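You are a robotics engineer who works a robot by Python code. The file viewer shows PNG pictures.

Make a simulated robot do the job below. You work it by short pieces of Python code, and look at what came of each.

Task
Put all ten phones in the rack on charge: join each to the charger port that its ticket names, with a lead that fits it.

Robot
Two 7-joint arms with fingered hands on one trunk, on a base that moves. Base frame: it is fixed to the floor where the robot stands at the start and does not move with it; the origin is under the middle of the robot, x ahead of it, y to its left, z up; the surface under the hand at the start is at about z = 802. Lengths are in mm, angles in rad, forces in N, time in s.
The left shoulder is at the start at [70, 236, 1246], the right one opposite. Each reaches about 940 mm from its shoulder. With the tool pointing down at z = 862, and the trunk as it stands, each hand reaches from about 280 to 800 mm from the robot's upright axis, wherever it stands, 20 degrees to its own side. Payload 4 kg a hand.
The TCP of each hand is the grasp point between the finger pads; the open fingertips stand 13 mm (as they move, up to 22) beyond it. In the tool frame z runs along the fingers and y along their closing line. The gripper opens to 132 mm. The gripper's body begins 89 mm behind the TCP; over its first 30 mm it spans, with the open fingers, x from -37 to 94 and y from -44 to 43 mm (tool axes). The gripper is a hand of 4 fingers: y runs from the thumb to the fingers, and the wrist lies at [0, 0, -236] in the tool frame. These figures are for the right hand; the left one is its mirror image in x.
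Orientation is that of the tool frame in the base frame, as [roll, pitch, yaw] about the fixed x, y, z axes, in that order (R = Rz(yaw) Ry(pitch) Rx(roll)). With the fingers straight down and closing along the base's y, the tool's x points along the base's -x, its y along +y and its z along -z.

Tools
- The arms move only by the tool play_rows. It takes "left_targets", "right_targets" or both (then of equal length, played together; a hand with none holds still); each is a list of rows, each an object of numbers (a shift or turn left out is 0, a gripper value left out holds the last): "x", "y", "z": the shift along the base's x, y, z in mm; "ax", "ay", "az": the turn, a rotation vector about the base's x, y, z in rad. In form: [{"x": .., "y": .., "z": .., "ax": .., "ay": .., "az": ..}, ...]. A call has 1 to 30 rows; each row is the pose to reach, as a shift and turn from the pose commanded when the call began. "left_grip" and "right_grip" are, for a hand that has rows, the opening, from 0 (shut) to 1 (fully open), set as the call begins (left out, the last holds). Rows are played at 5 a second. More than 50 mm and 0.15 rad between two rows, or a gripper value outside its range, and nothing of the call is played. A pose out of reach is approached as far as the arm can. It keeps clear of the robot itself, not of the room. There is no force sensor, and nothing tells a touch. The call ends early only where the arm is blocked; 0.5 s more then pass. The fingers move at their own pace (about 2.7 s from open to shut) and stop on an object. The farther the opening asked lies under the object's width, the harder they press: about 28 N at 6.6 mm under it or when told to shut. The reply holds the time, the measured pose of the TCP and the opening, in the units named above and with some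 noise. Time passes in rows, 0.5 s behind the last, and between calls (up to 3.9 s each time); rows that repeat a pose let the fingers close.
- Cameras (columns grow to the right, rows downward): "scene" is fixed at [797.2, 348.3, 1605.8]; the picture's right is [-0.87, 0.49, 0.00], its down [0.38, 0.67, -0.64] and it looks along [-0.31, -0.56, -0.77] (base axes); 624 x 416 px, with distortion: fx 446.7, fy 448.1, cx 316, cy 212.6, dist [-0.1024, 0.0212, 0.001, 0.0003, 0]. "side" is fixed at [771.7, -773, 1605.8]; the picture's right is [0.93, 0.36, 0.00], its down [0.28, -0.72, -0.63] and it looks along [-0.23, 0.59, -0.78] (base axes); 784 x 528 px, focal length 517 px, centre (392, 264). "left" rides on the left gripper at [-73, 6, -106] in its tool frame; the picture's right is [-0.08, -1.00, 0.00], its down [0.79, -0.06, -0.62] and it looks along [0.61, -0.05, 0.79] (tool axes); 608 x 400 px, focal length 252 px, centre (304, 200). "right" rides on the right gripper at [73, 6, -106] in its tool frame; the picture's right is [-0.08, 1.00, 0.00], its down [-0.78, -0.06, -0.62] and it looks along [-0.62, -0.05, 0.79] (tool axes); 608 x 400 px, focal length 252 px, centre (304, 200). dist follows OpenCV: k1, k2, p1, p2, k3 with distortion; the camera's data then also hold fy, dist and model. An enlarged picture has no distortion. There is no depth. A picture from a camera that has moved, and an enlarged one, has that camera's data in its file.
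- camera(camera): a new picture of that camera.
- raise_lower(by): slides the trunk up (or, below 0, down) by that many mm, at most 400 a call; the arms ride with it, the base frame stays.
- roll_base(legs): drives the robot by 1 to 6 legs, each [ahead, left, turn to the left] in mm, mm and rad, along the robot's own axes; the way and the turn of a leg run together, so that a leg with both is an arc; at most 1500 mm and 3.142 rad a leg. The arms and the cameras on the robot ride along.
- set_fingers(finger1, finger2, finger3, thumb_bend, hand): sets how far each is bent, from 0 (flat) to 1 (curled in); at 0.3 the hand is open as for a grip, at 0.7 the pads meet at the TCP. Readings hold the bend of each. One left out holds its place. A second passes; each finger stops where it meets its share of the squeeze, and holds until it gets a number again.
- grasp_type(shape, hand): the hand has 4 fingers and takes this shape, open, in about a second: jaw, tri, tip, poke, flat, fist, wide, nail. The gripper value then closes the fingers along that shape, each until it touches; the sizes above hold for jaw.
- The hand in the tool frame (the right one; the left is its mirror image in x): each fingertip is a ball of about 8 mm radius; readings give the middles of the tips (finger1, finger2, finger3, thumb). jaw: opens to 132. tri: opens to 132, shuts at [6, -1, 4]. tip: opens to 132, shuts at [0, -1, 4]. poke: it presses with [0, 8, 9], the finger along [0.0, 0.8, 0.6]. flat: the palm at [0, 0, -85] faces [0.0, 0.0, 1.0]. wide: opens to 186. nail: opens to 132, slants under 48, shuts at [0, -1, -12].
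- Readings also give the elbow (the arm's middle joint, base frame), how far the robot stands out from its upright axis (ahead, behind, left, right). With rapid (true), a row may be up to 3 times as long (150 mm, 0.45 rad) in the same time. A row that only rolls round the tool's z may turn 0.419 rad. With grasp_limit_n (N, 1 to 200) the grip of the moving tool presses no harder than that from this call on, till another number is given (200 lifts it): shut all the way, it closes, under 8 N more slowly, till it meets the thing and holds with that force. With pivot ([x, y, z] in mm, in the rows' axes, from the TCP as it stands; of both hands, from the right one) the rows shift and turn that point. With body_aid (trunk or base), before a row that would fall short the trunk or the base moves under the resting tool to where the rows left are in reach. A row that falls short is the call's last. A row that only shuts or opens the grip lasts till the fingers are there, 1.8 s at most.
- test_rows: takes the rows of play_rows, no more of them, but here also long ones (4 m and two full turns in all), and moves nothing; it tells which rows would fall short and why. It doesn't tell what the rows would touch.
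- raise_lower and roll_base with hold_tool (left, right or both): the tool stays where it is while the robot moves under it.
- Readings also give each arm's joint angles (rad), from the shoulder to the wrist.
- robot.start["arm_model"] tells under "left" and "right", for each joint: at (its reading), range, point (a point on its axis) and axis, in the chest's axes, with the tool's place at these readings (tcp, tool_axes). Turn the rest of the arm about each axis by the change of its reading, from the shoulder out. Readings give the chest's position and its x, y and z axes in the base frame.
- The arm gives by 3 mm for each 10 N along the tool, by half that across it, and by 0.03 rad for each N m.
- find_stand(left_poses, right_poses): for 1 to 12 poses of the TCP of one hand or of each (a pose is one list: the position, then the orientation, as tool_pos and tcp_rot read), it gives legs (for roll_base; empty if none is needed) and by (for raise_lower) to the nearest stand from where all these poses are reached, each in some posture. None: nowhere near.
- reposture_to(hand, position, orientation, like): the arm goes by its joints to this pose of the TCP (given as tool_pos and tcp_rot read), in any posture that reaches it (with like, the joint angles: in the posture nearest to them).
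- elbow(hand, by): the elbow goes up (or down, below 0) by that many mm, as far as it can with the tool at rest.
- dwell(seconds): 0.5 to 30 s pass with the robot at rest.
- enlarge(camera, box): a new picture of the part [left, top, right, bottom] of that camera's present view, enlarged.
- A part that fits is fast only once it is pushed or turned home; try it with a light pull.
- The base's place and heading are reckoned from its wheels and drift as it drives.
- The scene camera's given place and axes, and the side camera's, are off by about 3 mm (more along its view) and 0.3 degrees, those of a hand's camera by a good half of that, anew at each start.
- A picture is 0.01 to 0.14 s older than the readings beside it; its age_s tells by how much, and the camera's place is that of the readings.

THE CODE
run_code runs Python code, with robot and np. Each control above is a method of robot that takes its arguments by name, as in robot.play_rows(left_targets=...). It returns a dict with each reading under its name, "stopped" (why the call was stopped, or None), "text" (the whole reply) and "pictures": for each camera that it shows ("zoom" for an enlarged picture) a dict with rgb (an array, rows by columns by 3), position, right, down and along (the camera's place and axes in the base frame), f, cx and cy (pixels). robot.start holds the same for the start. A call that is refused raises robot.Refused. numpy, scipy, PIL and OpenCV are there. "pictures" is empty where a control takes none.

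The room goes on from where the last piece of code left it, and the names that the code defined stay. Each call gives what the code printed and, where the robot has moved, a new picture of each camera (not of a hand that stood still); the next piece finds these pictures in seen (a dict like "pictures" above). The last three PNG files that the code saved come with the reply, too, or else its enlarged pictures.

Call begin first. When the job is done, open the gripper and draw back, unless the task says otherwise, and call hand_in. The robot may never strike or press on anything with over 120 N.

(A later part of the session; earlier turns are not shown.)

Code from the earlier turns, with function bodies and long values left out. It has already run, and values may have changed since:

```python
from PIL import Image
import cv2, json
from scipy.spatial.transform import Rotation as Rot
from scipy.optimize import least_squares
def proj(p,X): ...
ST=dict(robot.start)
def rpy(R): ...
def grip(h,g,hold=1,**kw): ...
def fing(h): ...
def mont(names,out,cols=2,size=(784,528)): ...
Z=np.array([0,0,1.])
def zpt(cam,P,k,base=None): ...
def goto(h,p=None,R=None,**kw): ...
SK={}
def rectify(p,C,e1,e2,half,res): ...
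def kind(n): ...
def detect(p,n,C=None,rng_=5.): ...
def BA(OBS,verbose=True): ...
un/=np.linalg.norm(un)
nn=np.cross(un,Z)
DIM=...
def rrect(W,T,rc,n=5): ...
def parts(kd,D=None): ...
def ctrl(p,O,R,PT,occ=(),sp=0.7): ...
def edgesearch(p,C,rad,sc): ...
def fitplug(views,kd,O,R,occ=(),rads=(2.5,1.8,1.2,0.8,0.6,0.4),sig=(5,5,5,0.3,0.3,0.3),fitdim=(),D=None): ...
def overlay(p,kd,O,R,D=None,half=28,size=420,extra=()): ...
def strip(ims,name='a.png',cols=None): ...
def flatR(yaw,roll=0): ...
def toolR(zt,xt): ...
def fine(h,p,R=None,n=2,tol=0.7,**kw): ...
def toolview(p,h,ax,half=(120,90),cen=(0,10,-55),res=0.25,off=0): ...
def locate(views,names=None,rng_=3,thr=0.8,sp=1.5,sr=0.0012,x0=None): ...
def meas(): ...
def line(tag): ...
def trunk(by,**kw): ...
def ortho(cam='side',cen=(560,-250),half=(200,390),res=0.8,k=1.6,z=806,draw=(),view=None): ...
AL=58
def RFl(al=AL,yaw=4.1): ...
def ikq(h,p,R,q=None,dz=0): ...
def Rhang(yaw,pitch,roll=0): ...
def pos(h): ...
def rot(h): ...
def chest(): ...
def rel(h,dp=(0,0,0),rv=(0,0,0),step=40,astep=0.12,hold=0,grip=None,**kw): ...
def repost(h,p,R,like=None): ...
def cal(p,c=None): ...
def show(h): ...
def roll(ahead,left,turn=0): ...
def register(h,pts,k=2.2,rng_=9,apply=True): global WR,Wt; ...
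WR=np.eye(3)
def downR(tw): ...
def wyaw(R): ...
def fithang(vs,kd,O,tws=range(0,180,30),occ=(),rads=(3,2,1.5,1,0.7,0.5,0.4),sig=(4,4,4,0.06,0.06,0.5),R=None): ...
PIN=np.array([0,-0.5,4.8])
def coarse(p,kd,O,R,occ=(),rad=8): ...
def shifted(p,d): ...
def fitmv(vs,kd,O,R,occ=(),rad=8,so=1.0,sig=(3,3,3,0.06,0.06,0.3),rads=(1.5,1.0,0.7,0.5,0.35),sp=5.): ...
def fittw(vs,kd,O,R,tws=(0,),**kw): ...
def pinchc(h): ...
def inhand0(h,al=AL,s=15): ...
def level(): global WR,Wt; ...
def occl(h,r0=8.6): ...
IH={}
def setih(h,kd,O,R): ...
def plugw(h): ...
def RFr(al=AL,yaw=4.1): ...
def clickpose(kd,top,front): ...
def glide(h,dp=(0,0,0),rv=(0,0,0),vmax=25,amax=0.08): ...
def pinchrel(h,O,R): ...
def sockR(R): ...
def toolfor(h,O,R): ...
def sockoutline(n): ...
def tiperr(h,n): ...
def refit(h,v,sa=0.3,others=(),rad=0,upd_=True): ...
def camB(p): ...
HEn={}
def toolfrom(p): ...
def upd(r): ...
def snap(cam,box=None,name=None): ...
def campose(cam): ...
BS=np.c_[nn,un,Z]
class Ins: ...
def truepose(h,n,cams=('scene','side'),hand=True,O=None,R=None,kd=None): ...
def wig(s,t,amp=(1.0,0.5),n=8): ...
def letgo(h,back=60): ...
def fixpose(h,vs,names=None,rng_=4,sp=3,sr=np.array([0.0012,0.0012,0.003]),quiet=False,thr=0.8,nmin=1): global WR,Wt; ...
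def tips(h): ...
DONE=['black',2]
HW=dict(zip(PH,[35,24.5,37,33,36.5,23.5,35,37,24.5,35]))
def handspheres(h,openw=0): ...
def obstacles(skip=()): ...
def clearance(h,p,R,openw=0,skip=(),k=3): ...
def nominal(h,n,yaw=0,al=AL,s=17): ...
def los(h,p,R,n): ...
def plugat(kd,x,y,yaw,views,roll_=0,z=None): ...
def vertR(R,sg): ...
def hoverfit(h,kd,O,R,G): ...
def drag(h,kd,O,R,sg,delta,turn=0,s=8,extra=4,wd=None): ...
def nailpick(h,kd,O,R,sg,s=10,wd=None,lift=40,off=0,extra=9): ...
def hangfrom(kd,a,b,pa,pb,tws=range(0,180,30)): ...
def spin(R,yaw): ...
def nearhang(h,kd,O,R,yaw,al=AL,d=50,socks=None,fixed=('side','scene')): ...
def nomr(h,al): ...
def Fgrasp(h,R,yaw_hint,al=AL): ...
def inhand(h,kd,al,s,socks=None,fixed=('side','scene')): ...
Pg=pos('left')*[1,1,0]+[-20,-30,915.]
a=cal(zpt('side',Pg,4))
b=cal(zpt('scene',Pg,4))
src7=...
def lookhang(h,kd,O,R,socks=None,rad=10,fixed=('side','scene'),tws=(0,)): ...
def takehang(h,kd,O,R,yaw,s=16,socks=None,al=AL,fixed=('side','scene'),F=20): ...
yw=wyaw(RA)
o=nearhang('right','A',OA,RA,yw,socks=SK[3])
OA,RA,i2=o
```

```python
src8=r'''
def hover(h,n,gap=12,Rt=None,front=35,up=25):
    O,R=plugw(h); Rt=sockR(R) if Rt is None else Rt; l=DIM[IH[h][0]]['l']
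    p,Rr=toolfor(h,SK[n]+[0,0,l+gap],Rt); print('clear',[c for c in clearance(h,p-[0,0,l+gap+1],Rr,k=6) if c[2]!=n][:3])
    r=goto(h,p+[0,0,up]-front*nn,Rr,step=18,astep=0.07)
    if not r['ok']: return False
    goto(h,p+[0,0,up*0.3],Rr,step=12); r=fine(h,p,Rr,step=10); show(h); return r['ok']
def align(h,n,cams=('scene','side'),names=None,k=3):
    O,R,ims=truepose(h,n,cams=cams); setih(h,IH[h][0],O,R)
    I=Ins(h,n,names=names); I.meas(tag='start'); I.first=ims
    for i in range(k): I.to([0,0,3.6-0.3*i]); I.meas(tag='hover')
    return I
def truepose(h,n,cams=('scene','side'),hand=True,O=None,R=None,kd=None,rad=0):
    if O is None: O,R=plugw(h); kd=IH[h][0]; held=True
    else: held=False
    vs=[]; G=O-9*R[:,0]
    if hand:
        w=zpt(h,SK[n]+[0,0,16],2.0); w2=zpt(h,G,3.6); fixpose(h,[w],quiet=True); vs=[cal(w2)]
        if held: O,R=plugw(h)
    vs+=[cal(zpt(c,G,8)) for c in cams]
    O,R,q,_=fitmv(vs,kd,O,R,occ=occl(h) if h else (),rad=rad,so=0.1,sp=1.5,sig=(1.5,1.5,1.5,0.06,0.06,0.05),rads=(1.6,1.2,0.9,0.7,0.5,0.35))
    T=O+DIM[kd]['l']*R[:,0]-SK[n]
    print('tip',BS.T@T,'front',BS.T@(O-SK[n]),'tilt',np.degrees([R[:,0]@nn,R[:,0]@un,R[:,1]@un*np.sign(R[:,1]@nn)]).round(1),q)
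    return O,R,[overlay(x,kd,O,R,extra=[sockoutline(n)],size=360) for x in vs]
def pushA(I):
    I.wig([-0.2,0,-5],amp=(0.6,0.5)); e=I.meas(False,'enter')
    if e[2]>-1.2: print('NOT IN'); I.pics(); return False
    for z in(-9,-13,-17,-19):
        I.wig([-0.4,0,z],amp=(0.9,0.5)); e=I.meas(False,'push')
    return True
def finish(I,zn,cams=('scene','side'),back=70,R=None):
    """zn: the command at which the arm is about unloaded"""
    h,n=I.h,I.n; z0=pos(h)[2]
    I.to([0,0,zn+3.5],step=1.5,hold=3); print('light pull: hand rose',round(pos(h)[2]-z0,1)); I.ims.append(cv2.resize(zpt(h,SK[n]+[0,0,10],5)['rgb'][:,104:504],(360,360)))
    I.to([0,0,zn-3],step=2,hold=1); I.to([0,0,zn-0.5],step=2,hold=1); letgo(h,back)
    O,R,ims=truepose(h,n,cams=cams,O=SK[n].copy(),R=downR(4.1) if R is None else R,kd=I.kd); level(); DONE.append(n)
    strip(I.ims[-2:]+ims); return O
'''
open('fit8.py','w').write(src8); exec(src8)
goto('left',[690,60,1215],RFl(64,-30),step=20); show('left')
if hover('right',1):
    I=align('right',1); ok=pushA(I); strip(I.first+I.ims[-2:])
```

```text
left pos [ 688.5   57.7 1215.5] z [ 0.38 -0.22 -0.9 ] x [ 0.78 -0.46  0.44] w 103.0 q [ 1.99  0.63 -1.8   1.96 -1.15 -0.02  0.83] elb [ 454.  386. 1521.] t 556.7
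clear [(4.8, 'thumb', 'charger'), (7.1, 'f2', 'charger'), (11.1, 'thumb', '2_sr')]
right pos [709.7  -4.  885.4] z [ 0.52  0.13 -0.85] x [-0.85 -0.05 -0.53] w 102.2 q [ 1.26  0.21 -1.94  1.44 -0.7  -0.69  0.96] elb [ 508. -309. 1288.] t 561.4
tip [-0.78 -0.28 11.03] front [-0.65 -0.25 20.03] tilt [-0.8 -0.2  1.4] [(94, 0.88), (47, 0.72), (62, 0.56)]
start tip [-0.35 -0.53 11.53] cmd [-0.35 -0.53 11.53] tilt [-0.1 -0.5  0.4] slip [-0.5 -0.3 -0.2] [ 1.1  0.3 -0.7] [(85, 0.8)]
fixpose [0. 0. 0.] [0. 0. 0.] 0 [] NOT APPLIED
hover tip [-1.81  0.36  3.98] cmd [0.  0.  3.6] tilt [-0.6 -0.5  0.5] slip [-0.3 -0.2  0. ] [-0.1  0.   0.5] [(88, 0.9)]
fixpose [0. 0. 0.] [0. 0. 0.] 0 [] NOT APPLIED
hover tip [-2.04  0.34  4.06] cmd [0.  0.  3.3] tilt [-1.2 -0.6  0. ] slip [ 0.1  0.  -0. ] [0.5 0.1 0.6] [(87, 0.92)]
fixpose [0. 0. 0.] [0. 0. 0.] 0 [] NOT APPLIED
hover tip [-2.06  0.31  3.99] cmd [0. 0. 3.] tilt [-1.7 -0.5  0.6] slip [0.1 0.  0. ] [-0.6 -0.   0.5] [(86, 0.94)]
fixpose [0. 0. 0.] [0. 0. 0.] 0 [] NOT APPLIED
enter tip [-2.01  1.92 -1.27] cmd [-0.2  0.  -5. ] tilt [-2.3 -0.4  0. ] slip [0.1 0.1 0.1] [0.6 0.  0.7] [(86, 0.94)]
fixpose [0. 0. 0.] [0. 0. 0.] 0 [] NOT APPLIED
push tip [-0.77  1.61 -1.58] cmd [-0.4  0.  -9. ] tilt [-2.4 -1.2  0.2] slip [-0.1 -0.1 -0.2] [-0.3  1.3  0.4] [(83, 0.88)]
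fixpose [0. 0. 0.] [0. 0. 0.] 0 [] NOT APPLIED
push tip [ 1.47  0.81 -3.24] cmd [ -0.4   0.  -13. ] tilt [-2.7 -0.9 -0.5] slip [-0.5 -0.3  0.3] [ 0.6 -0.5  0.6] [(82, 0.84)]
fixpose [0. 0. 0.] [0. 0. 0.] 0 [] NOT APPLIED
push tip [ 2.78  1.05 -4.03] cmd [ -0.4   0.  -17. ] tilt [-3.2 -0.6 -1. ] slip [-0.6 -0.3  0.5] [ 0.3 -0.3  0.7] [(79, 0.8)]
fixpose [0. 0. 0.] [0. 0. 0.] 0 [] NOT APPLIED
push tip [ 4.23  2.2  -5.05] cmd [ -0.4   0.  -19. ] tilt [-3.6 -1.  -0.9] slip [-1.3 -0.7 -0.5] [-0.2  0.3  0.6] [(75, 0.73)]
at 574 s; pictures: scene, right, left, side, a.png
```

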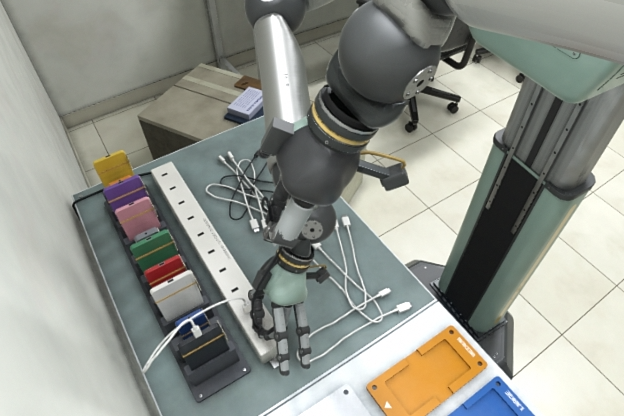

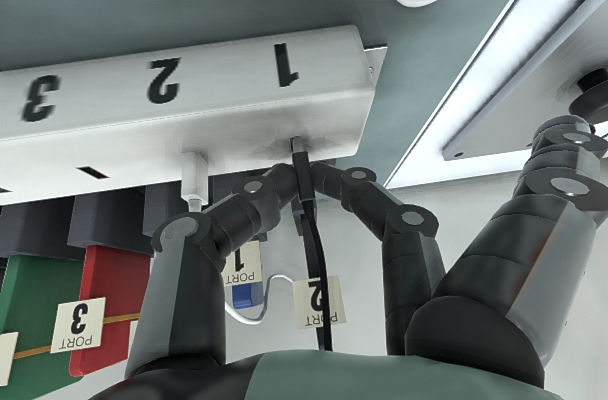

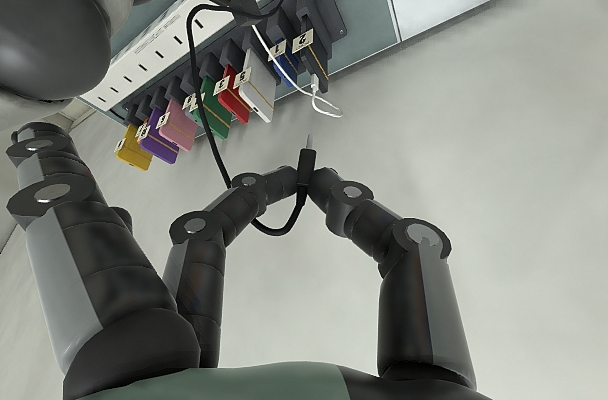

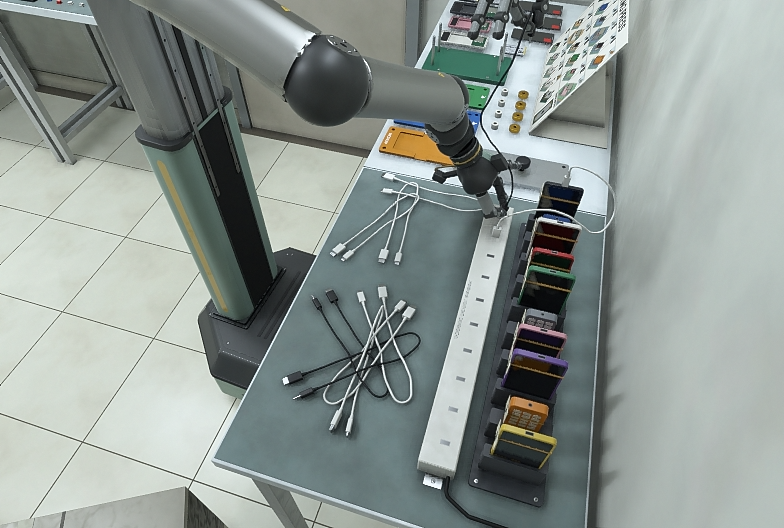

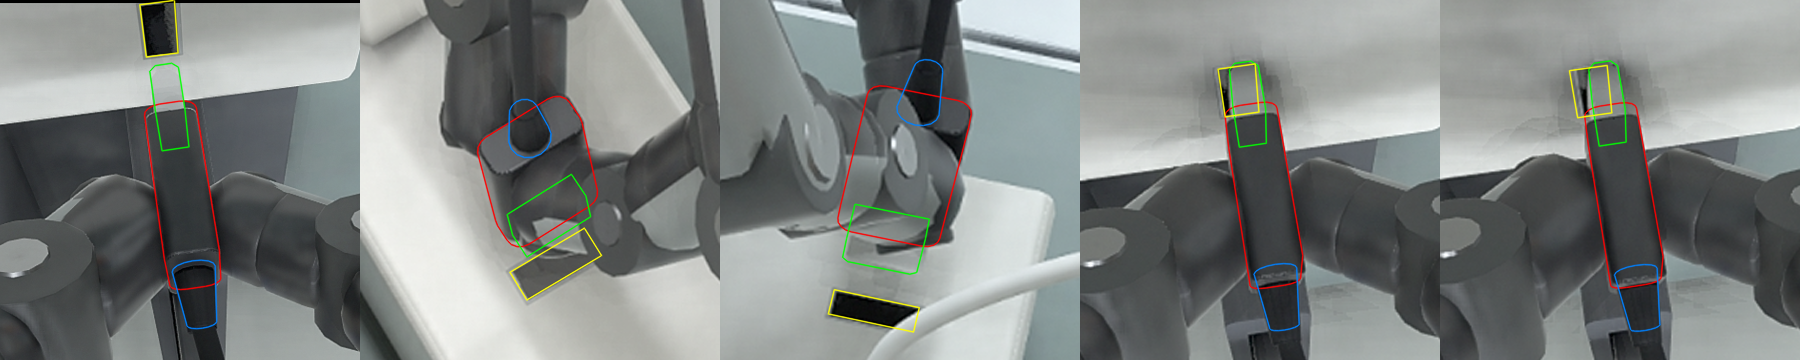

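```python
I.to([0,0,10])
import glob,os
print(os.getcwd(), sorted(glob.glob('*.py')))
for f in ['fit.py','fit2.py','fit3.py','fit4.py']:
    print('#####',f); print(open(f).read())
```

```text
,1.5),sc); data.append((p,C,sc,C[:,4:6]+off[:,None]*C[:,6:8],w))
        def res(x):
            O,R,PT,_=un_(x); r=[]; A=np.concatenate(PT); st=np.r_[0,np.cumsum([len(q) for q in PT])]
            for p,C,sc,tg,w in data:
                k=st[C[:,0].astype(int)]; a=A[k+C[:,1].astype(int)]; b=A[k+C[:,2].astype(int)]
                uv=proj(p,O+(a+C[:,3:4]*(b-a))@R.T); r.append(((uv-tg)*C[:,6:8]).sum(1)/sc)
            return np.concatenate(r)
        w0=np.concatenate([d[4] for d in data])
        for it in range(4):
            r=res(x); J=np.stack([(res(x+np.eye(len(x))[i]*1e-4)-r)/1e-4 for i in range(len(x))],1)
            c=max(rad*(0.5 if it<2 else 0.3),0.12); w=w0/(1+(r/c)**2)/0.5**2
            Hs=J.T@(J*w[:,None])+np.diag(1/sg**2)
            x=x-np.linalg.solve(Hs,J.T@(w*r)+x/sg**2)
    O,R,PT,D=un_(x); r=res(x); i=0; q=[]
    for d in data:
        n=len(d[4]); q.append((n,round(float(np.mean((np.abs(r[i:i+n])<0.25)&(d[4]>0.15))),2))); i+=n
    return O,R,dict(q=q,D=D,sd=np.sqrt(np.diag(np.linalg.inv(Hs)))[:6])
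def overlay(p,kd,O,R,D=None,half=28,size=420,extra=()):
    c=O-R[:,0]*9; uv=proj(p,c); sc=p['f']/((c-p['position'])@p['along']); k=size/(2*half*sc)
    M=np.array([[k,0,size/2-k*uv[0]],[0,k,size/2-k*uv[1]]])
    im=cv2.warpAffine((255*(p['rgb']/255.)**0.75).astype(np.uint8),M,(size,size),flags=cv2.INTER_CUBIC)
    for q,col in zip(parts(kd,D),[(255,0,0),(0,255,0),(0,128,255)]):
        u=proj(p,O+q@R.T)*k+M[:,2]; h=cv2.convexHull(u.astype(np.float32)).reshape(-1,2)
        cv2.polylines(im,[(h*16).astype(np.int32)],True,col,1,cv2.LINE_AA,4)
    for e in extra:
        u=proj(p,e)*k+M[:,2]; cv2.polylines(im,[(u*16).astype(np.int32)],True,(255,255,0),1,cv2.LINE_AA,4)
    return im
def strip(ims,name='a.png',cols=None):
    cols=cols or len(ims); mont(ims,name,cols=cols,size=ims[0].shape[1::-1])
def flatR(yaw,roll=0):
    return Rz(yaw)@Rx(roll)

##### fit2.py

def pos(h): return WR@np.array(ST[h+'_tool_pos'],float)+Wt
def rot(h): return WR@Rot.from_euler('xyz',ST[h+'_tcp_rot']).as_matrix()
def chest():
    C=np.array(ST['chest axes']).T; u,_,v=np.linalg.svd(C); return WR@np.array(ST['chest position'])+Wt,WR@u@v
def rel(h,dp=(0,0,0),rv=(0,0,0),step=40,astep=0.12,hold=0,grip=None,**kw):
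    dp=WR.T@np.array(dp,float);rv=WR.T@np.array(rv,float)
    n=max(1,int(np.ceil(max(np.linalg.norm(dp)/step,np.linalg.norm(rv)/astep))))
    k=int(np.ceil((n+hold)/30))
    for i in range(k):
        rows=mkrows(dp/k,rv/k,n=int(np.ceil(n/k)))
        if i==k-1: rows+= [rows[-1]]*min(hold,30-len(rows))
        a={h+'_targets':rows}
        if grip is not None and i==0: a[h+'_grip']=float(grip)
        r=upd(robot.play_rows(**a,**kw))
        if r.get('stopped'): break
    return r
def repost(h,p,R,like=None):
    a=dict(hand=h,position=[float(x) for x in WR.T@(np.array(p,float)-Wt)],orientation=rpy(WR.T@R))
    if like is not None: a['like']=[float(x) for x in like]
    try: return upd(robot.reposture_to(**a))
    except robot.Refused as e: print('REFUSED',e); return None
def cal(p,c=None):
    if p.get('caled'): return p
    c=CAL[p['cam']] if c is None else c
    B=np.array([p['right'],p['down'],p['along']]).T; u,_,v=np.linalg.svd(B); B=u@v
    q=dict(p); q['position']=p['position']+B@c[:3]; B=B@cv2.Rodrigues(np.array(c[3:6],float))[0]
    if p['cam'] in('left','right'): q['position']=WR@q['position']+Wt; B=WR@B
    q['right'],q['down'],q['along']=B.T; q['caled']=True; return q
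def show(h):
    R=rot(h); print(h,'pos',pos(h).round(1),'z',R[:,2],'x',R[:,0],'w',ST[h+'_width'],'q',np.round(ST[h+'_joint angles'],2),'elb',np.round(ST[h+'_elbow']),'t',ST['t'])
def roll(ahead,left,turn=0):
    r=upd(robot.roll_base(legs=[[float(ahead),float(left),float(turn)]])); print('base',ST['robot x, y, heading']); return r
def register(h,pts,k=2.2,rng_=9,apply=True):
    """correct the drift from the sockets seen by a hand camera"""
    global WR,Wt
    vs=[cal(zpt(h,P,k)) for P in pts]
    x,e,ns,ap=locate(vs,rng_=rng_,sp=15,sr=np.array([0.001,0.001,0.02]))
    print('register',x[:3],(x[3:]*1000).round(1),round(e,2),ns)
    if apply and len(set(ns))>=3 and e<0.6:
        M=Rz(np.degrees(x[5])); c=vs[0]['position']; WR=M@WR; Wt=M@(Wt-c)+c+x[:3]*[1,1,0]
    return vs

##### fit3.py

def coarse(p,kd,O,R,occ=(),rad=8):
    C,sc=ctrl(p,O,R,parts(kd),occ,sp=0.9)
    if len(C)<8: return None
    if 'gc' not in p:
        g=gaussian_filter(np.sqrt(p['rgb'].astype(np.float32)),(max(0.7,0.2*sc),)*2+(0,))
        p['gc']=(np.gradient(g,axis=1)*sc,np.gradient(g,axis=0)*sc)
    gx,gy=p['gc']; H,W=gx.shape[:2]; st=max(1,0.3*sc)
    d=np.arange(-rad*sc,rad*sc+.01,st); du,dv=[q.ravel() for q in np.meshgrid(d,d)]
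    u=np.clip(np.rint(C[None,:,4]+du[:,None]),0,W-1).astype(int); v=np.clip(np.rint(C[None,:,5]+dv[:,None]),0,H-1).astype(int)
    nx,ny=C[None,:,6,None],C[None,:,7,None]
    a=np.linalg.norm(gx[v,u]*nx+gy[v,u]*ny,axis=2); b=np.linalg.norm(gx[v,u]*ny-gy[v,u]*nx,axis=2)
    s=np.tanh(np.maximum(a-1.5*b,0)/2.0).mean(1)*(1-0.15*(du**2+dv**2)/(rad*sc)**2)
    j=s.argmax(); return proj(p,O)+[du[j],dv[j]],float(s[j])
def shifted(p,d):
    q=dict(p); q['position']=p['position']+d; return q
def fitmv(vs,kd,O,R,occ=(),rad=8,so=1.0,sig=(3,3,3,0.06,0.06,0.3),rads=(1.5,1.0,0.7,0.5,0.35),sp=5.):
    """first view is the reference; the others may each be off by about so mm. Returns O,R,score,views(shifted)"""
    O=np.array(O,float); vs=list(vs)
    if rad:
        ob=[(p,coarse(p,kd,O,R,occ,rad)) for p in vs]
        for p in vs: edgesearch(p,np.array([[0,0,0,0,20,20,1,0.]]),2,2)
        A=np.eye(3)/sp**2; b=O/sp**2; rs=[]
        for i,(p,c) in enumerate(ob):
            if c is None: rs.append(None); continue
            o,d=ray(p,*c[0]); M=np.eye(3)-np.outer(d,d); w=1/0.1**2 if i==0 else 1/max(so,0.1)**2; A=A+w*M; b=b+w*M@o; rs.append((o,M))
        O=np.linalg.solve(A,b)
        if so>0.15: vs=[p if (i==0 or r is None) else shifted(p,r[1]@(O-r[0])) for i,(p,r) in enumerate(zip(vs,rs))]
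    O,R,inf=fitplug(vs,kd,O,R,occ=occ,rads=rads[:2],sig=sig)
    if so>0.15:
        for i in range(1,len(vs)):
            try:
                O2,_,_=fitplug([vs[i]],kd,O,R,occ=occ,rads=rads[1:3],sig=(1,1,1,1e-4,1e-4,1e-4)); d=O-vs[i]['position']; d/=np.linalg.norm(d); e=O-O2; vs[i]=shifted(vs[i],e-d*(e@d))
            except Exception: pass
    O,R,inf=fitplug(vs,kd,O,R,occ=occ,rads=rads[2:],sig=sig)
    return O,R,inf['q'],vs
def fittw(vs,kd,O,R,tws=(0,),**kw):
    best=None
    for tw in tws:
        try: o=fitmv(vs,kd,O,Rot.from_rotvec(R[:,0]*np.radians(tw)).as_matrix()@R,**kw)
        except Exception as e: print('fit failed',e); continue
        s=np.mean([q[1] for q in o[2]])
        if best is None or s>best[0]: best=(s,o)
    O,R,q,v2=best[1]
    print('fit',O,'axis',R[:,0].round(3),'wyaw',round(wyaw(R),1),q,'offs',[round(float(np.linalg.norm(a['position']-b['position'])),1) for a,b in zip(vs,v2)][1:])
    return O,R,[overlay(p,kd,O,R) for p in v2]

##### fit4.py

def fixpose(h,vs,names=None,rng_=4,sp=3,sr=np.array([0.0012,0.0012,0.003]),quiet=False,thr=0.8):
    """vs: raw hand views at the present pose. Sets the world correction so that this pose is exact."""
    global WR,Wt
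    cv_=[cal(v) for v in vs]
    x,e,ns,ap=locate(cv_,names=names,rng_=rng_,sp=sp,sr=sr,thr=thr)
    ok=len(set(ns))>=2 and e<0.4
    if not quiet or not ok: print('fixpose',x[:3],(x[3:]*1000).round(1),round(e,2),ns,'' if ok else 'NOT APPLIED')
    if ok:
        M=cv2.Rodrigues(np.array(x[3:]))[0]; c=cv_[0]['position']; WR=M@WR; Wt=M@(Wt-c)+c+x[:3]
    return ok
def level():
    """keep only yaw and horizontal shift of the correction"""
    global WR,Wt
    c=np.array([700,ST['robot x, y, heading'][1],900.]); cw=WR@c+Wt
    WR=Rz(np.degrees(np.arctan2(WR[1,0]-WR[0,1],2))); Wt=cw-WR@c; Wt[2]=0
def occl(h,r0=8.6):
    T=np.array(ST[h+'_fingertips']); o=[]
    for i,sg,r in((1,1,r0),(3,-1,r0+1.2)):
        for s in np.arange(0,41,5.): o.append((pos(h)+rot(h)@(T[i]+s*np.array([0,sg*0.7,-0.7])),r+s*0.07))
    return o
at 577 s; pictures: scene, right, side
```

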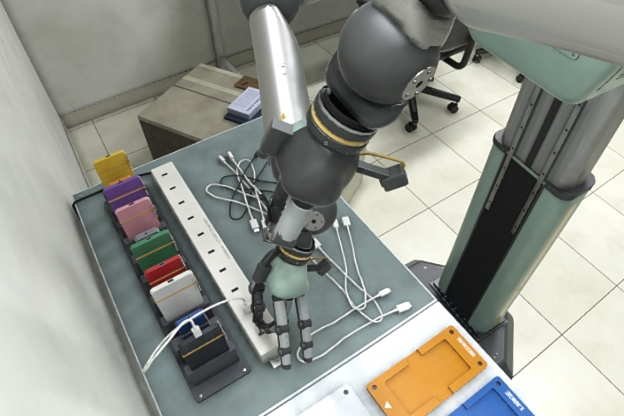

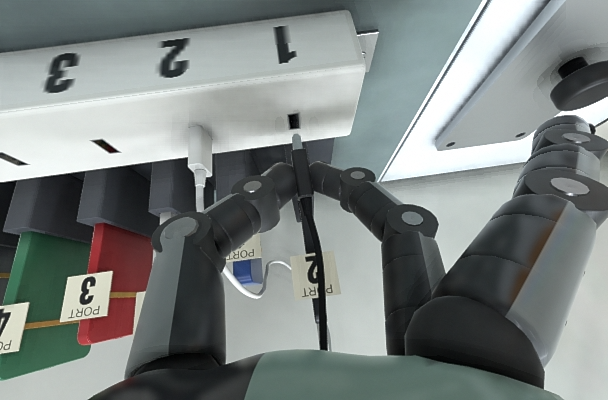

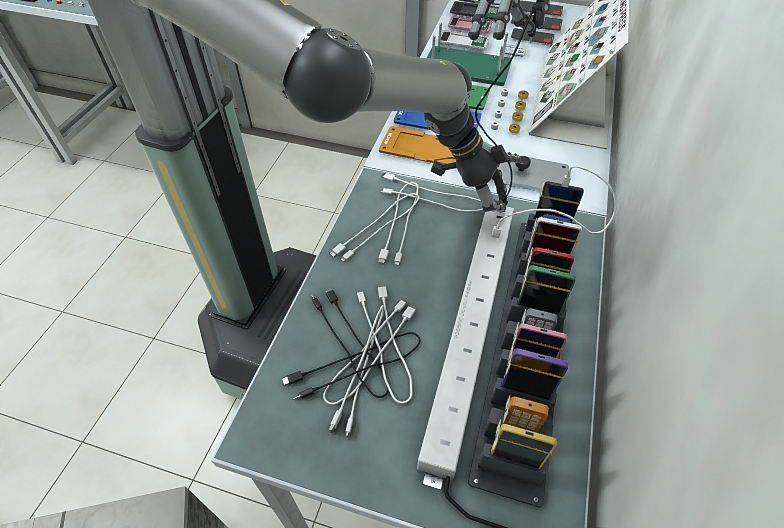

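```python
O,R,ims=truepose('right',1,rad=2); fing('right')
print(rot('right').T@R, pinchrel('right',O,R))
strip(ims)
```

```text
tip [-5.59 -0.17 14.75] front [-3.78 -0.01 23.56] tilt [-11.5  -1.   -0.3] [(94, 0.89), (51, 0.53), (56, 0.54)]
right fingers w 102.2 bend [0.01, 0.7, 0.0, 0.68] tips [[22.5, 103.1, -13.2], [-0.1, 8.8, 5.5], [-22.6, 104.0, -13.3], [0.1, -12.0, 2.2]] t 576.5
[[ 0.69  0.73  0.03]
 [-0.1   0.06  0.99]
 [ 0.72 -0.68  0.11]] [-13.55  -0.14  -0.05]
at 577 s; pictures: a.png
```

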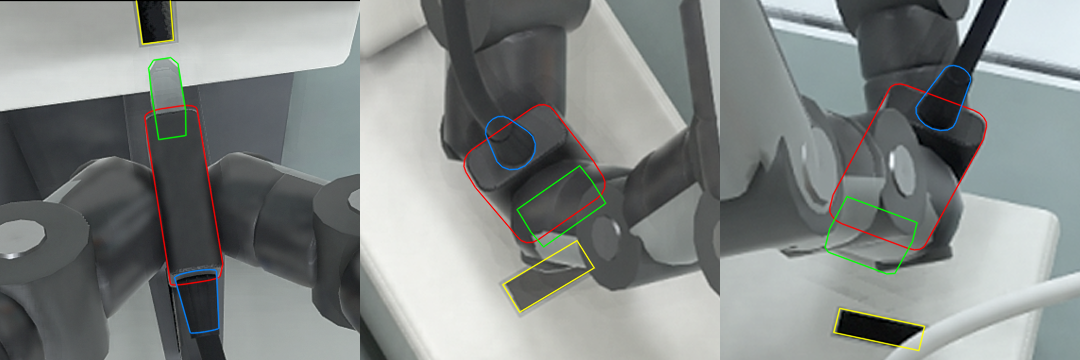

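```python
setih('right','A',O,R)
O,R=plugw('right'); Rt=sockR(R); p,Rr=toolfor('right',SK[1]+[0,0,9+12],Rt); print(clearance('right',p-[0,0,22],Rr,k=6))
r=fine('right',p,Rr,step=6,astep=0.04); show('right')
O,R,ims=truepose('right',1,rad=2)
raw=[cv2.resize(zpt(c,O,10)['rgb'],(540,360)) for c in('scene','side')]
print(rot('right').T@R, pinchrel('right',O,R))
Image.fromarray(np.vstack([np.hstack(ims),np.hstack(raw)])).save('a.png')
```

```text
[(2.6, 'thumb', 'charger'), (5.3, 'f2', 'charger'), (11.0, 'thumb', '2_plug'), (12.9, 'thumb', '2_sr'), (50.6, 'f1', 'charger'), (53.6, 'f2', '2_plug')]
right pos [709.   -4.3 884.4] z [ 0.68  0.16 -0.72] x [-0.73 -0.02 -0.69] w 102.2 q [ 1.26  0.22 -2.11  1.53 -0.38 -0.9   0.87] elb [ 506. -317. 1282.] t 578.9
tip [-1.37 -1.65 13.74] front [-1.14 -1.62 22.74] tilt [-1.4 -0.2  0.8] [(103, 0.85), (53, 0.74), (60, 0.42)]
[[ 0.71  0.71  0.04]
 [-0.1   0.05  0.99]
 [ 0.7  -0.7   0.11]] [-13.18  -0.88  -0.12]
at 579 s; pictures: scene, right, side, a.png
```

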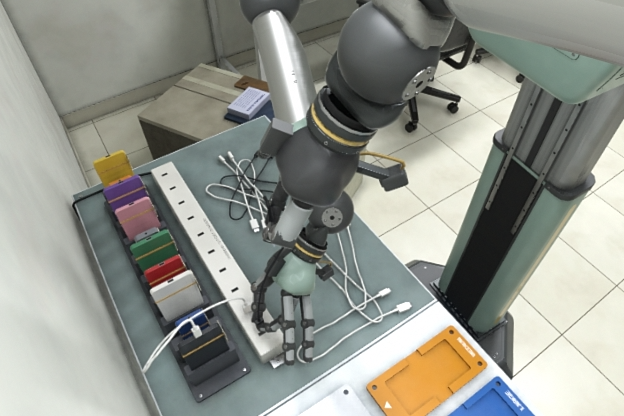

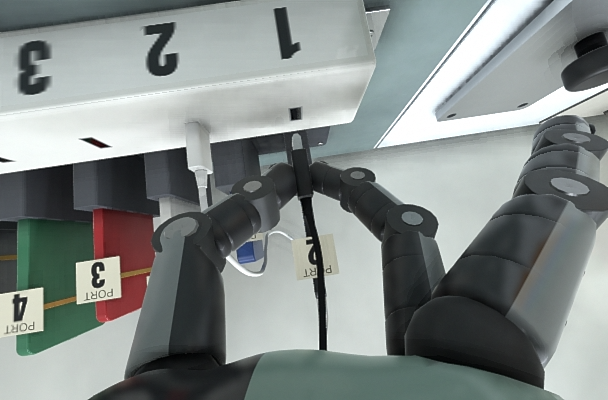

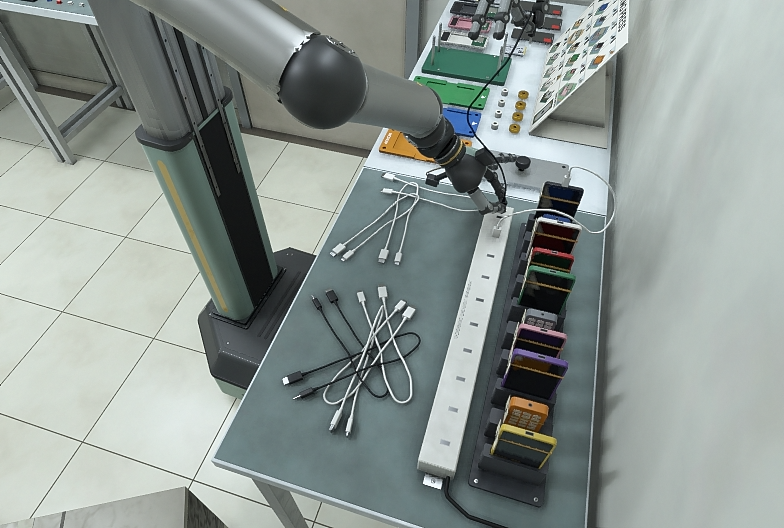

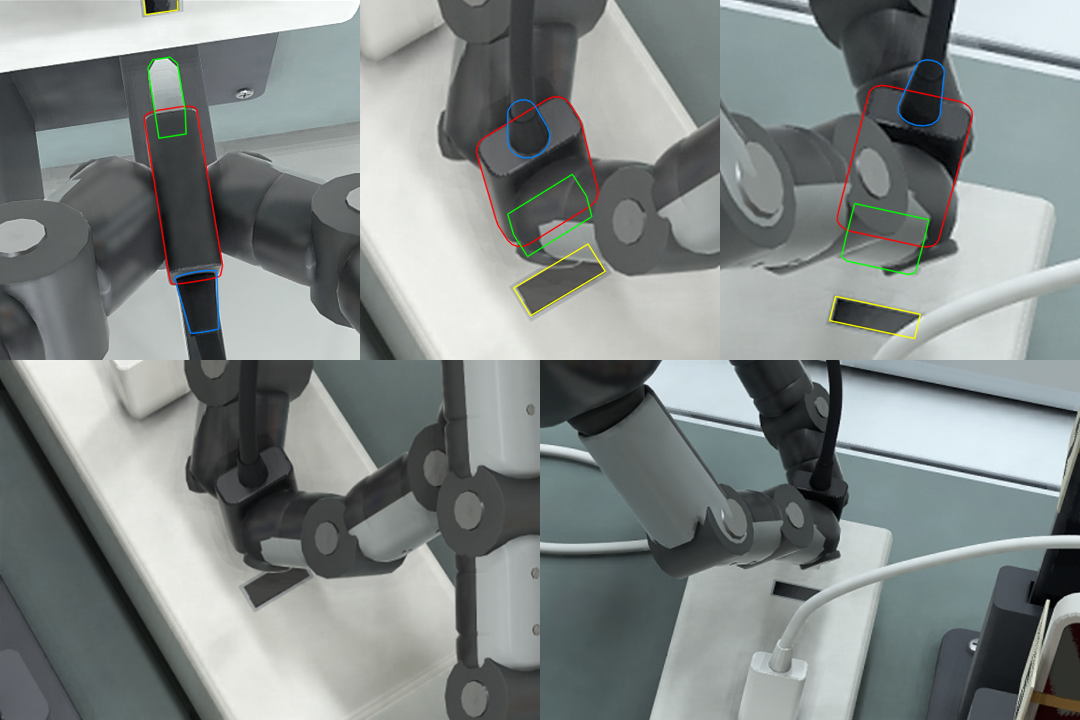

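```python
src='''
LM={}
def LP(n): return LM[n][0] if n in LM else SK[n]
def mklm(name,v,C,e1,e2,half,res=0.15):
    uv=np.array([proj(v,C+a*half[0]*e1+b*half[1]*e2) for a in(-1,1) for b in(-1,1)]); H,W=v['rgb'].shape[:2]
    if uv.min()<3 or uv[:,0].max()>W-3 or uv[:,1].max()>H-3: return False
    LM[name]=(np.array(C,float),e1,e2,half,res,rectify(v,C,e1,e2,half,res).astype(np.float32).mean(2)); return True
def detlm(p,n,rng_):
    C,e1,e2,half,res,T=LM[n]; H,W=p['rgb'].shape[:2]
    uv=np.array([proj(p,C+a*half[0]*e1+b*half[1]*e2) for a in(-1,1) for b in(-1,1)])
    if uv.min()<0 or uv[:,0].max()>W or uv[:,1].max()>H: return None
    m=int(round(rng_/res))*res; im=rectify(p,C,e1,e2,(half[0]+m,half[1]+m),res).astype(np.float32).mean(2)
    s=cv2.matchTemplate(im,T,cv2.TM_CCOEFF_NORMED); j,i=np.unravel_index(s.argmax(),s.shape)
    if not(0<i<s.shape[1]-1 and 0<j<s.shape[0]-1): return None
    di=(s[j,i-1]-s[j,i+1])/(2*(s[j,i-1]-2*s[j,i]+s[j,i+1])); dj=(s[j-1,i]-s[j+1,i])/(2*(s[j-1,i]-2*s[j,i]+s[j+1,i]))
    Pp=C+((i+di-(s.shape[1]-1)/2)*e1+(j+dj-(s.shape[0]-1)/2)*e2)*res
    return proj(p,Pp),float(s[j,i]),Pp
def locate(views,names=None,rng_=3,thr=0.8,sp=1.5,sr=0.0012,x0=None):
    x=np.zeros(6) if x0 is None else np.array(x0,float)
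    def ap(p,x):
        q=dict(p); M=cv2.Rodrigues(np.array(x[3:]))[0]; q['position']=p['position']+x[:3]
        for k in('right','down','along'): q[k]=M@p[k]
        return q
    for it in range(2):
        ob=[]
        for p in views:
            for n in (names or [k for k in SK if k not in DONE]):
                rr=rng_ if it==0 else 2
                d=detlm(ap(p,x),n,rr) if n in LM else detect(ap(p,x),n,rng_=rr)
                if d and d[1]>(0.9 if n in LM else thr): ob.append((p,n,d[0]))
        if not ob: return x,0,[],ap
        def f(x,raw=False):
            r=np.concatenate([(proj(ap(p,x),LP(n))-uv)*((LP(n)-p['position'])@p['along'])/p['f'] for p,n,uv in ob])
            if raw: return r
            r=r/0.06; r=np.sign(r)*np.sqrt(8*np.log1p(r*r/8))
            return np.r_[r,x[:3]/sp,x[3:]/sr]
        x=least_squares(f,x,x_scale=[1,1,1,.001,.001,.001]).x
    return x,float(np.abs(f(x,True)).max()),[o[1] for o in ob],ap
def multi(h,specs):
    """several zooms of a resting hand camera, all with one (mean) pose"""
    vs=[zpt(h,P,k) for P,k in specs]
    ps=[toolfrom(v) for v in vs]; tp=np.mean([q[0] for q in ps],0); tR=Rot.from_matrix([q[1] for q in ps]).mean().as_matrix()
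    ST[h+'_tool_pos']=list(tp); ST[h+'_tcp_rot']=rpy(tR)
    for p in vs: p['position']=tp+tR@HEn[h][0]; p['right'],p['down'],p['along']=(tR@HEn[h][1]).T
    return vs
def numpt(n): return SK[n]-30*nn-[0,0,20]
'''
open('fit9.py','w').write(src); exec(src)
vs=multi('right',[(SK[1]+[0,0,10],3),(SK[2]-[15,0,0],1.25)])
ok=fixpose('right',vs); cv_=[cal(v) for v in vs]
for n in(1,2,3): print(mklm('n%d'%n,cv_[1],numpt(n),un,Z,(13,15)))
print(tiperr('right',1))
ims=[cv2.resize(cv2.cvtColor(LM[k][5].astype(np.uint8),cv2.COLOR_GRAY2RGB),(300,200)) for k in LM]
mont([v['rgb'] for v in vs]+ims,'a.png',cols=3,size=(480,320))
```

```text
fixpose [-0.26 -0.21  0.16] [-0.6 -0.   1.8] 0.04 [1, 1, 3] 
True
True
True
[-0.3  -1.66 13.5 ]
at 579 s; pictures: a.png
```

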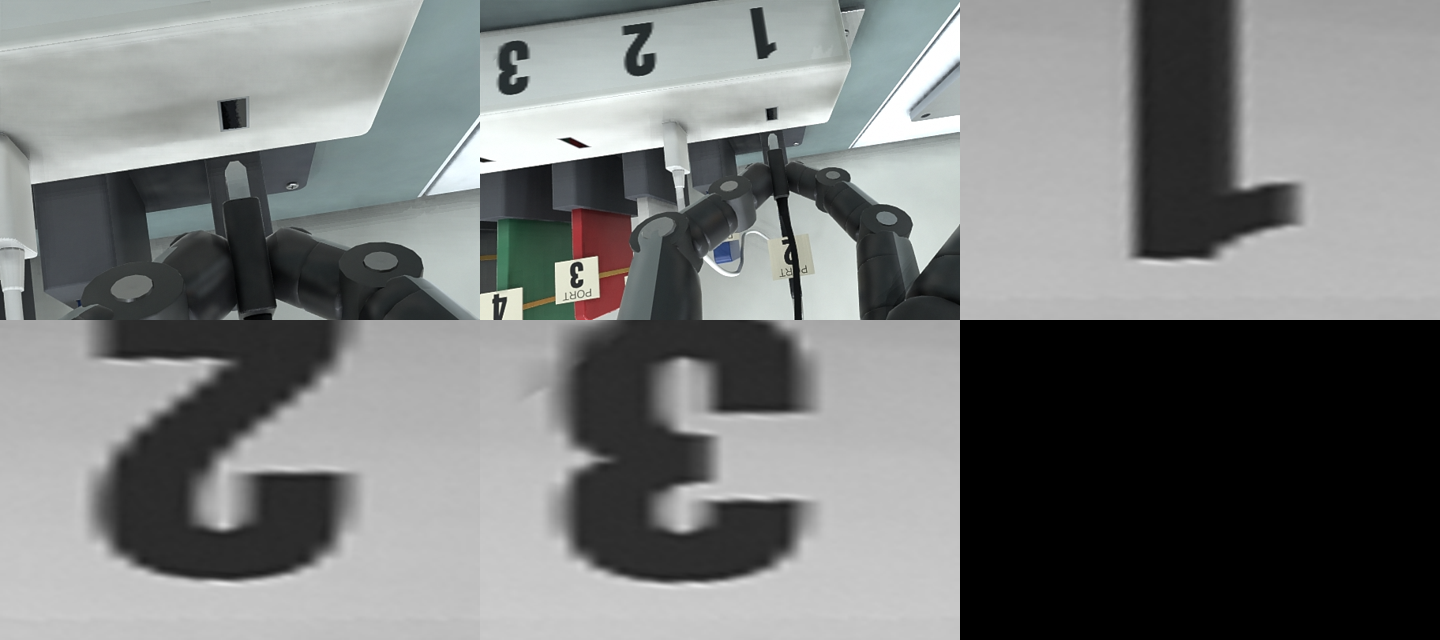

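```python
ims=[]
for c in('side','scene'):
    p=cal(zpt(c,SK[7]-10*nn,6)); im=rectify(p,SK[7],nn,un,(55,30),0.15).copy()
    for g in range(-50,51,10): u=int((g+55)/0.15); cv2.line(im,(u,0),(u,15),(255,0,0)); cv2.putText(im,str(g),(u-12,30),0,0.45,(255,0,0))
    ims.append(im)
im=rectify(cv_[1],SK[2],nn,un,(55,30),0.15).copy()
for g in range(-50,51,10): u=int((g+55)/0.15); cv2.line(im,(u,0),(u,15),(255,0,0)); cv2.putText(im,str(g),(u-12,30),0,0.45,(255,0,0))
ims.append(im)
strip(ims,cols=2); print(cv_[1]['position']-SK[1])
```

```text
[-129.14  -15.32   67.36]
at 579 s; pictures: a.png
```

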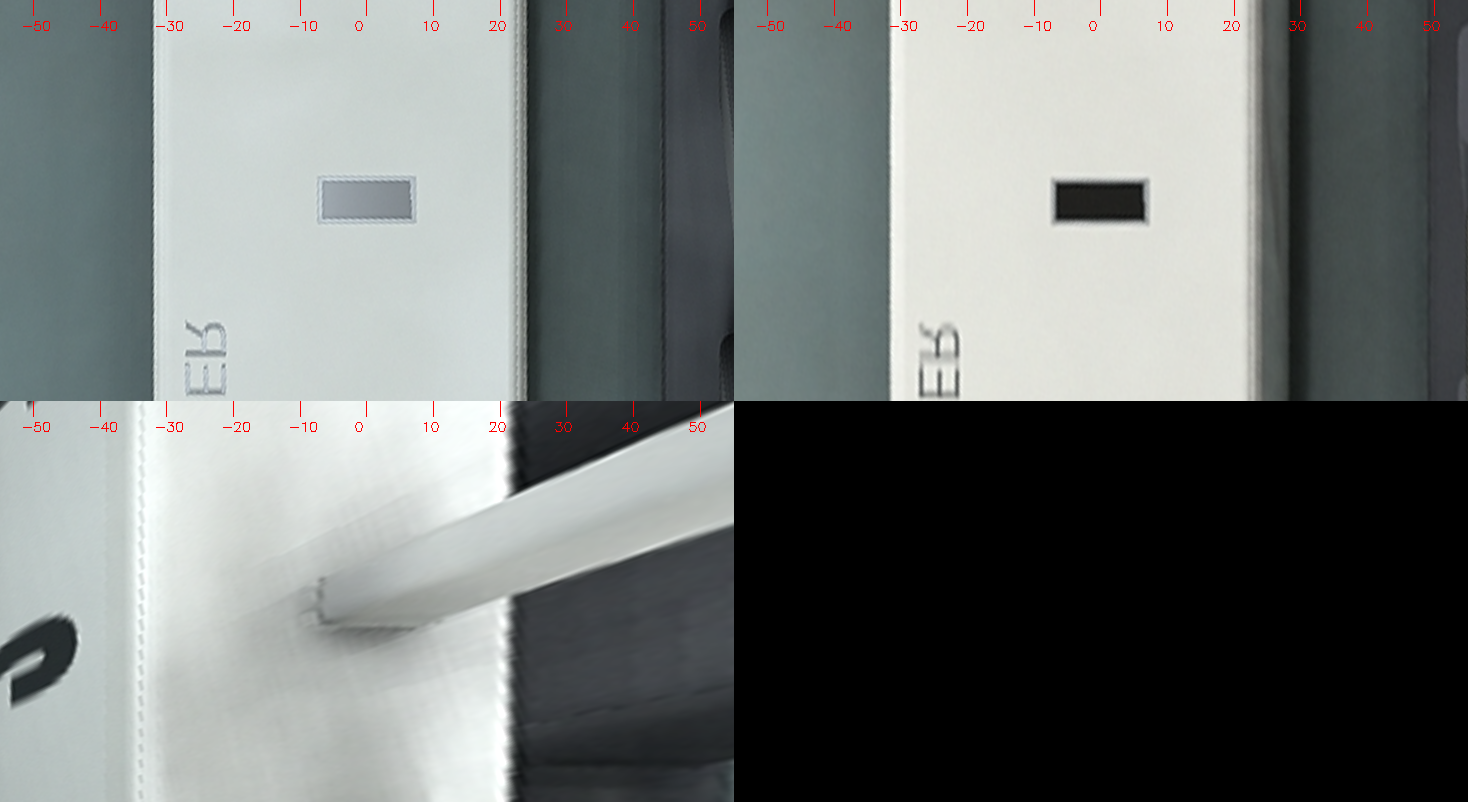

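```python
src='''
def numpt(n): return SK[n]-32.4*nn-[0,0,22]
def tkpt(n): return SK[n]-(HW[n]+1.5)*nn-[0,0,20]
class Ins:
    def __init__(s,h,n,names=None):
        s.h,s.n=h,n; s.kd=IH[h][0]; s.l=DIM[s.kd]['l']; s.cum=np.zeros(3); s.b=[]; s.ims=[]; s.names=names; s.raw=[]
    def look(s):
        n=s.n; return multi(s.h,[(SK[n]+[0,0,14],3.2),(SK[n]-[18,0,5],1.35)])
    def marks(s,vs=None):
        """fix the pose from the free sockets and note landmarks near by"""
        h,n=s.h,s.n; vs=vs or s.look(); LM.clear()
        ok=fixpose(h,vs,names=[n]+[k for k in SK if k not in DONE and k!=n and isinstance(k,int) and isinstance(n,int)],rng_=5); v=cal(vs[1])
        if isinstance(n,int):
            for k in(n-1,n,n+1):
                if 1<=k<=10: mklm('n%d'%k,v,numpt(k),un,Z,(12,16))
        else:
            for v in(cal(vs[0]),v):
                if 't' not in LM: mklm('t',v,tkpt(n),un,Z,(13,12))
        s.names=list(LM); print('marks',s.names); return ok
    def meas(s,free=True,tag='',sa=0.0):
        h,n=s.h,s.n; vs=s.look()
        ok=fixpose(h,vs,names=s.names,quiet=True,rng_=3); v=cal(vs[0]); s.v=v
        O,R,q,ch,ra=refit(h,v,sa=sa,rad=1.5)
        e=tiperr(h,n); s.e=e; tl=np.degrees([R[:,0]@nn,R[:,0]@un,R[:,1]@un*np.sign(R[:,1]@nn)])
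        if free: s.b.append(e-s.cum)
        print(tag,'tip',e,'cmd',s.cum+np.mean(s.b[-5:],0) if s.b else None,'tilt',tl.round(1),'slip',ch.round(1),ra.round(1),q)
        s.ims.append(overlay(v,s.kd,O,R,extra=[sockoutline(n)],size=360)); return e
    def to(s,t,step=3,hold=1):
        c=np.array(t,float)-np.mean(s.b[-5:],0); r=rel(s.h,BS@(c-s.cum),step=step,hold=hold); s.cum=c; return r
    def pics(s,k=4): strip(s.ims[-k:])
    def wig(s,t,amp=(1.0,0.5),n=8):
        c=np.array(t,float)-np.mean(s.b[-5:],0); d=c-s.cum; rows=[]
        for i in range(n):
            ph=2*np.pi*(i+1)/4; w=np.array([amp[0]*np.sin(ph),amp[1]*np.cos(ph),0])*(i<n-1)
            v=WR.T@BS@(d*min(1,(i+1)/(n-2))+w); rows.append(dict(x=float(v[0]),y=float(v[1]),z=float(v[2])))
        rows+=[rows[-1]]*2; r=upd(robot.play_rows(**{s.h+'_targets':rows})); s.cum=c; return r
    def close(s,k=7):
        im=zpt(s.h,SK[s.n]+[0,0,3],k)['rgb'][:,104:504]; s.ims.append(cv2.resize((255*(im/255.)**0.8).astype(np.uint8),(360,360)))
'''
open('fit9.py','a').write(src); exec(src)
I=Ins('right',1); I.marks()
O,R,ims=truepose('right',1,rad=0); setih('right','A',O,R)
I.meas(tag='start')
for i in range(3): I.to([0,0,3.6-0.3*i]); I.meas(tag='hover')
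O,R,ims=truepose('right',1,rad=0,hand=False)
I.close(); strip(I.ims[-2:]+ims)
```

```text
fixpose [-0.01 -0.01 -0.  ] [ 0.  0. -0.] 0.04 [1, 1, 3] 
marks ['n2']
tip [-1.37 -1.6  13.85] front [-1.14 -1.57 22.84] tilt [-1.5 -0.2  1.2] [(102, 0.83), (54, 0.72), (61, 0.39)]
start tip [-1.31 -1.65 14.18] cmd [-1.31 -1.65 14.18] tilt [-1.8 -0.2  0.6] slip [-0.3 -0.1 -0.1] [ 0.5 -0.   0.3] [(72, 0.93)]
hover tip [-0.23 -0.01  3.34] cmd [-0.12 -0.01  3.47] tilt [-2.  -0.3  0.2] slip [ 0.   0.  -0.1] [0.5 0.1 0.2] [(90, 0.88)]
hover tip [-0.34  0.    3.42] cmd [-0.11  0.    3.34] tilt [-2.3 -0.2  0.1] slip [-0. -0.  0.] [ 0.  -0.   0.2] [(90, 0.88)]
hover tip [-0.56  0.01  3.46] cmd [-0.14  0.    3.12] tilt [-2.4 -0.3  0.1] slip [ 0.  0. -0.] [0.1 0.  0.2] [(91, 0.88)]
tip [-1.76  0.49  2.62] front [-1.29  0.45 11.61] tilt [-3.   0.2 -0.7] [(50, 0.72), (59, 0.53)]
at 581 s; pictures: scene, right, side, a.png
```

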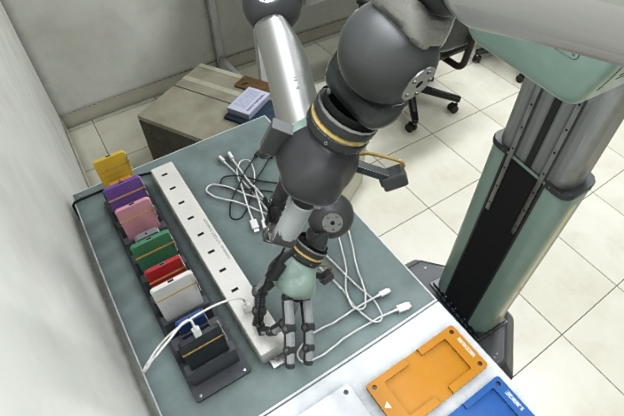

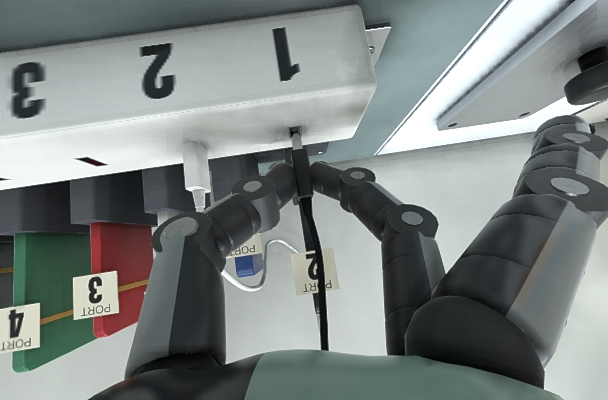

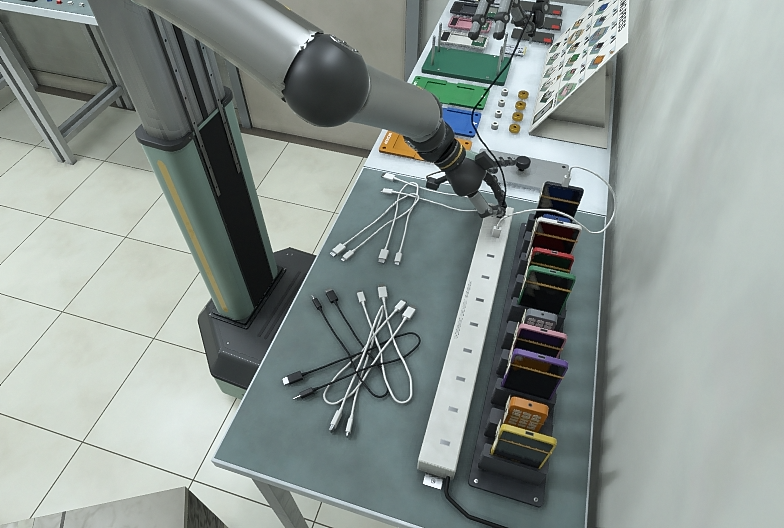

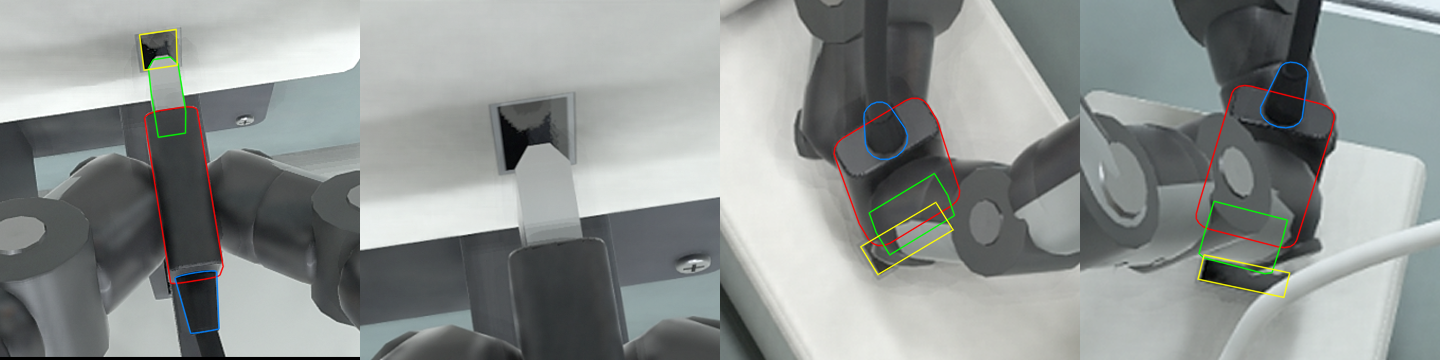

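```python
I.ims=[]
I.to([0.5,0,0.8]); I.meas(False,'low'); I.close()
I.wig([0.5,0,-3],amp=(0.6,0.4)); I.meas(False,'enter'); I.close()
I.pics(4)
```

```text
low tip [-0.54 -0.21  1.23] cmd [0.5 0.  0.8] tilt [-2.6 -0.2  0.5] slip [0.3 0.1 0.1] [-0.4 -0.1  0.2] [(93, 0.9)]
enter tip [-0.53  0.29 -1.54] cmd [ 0.5  0.  -3. ] tilt [-2.5  1.  -0.6] slip [-0.4 -0.1  0.1] [ 1.  -1.2 -0. ] [(93, 0.96)]
at 584 s; pictures: scene, right, side, a.png
```

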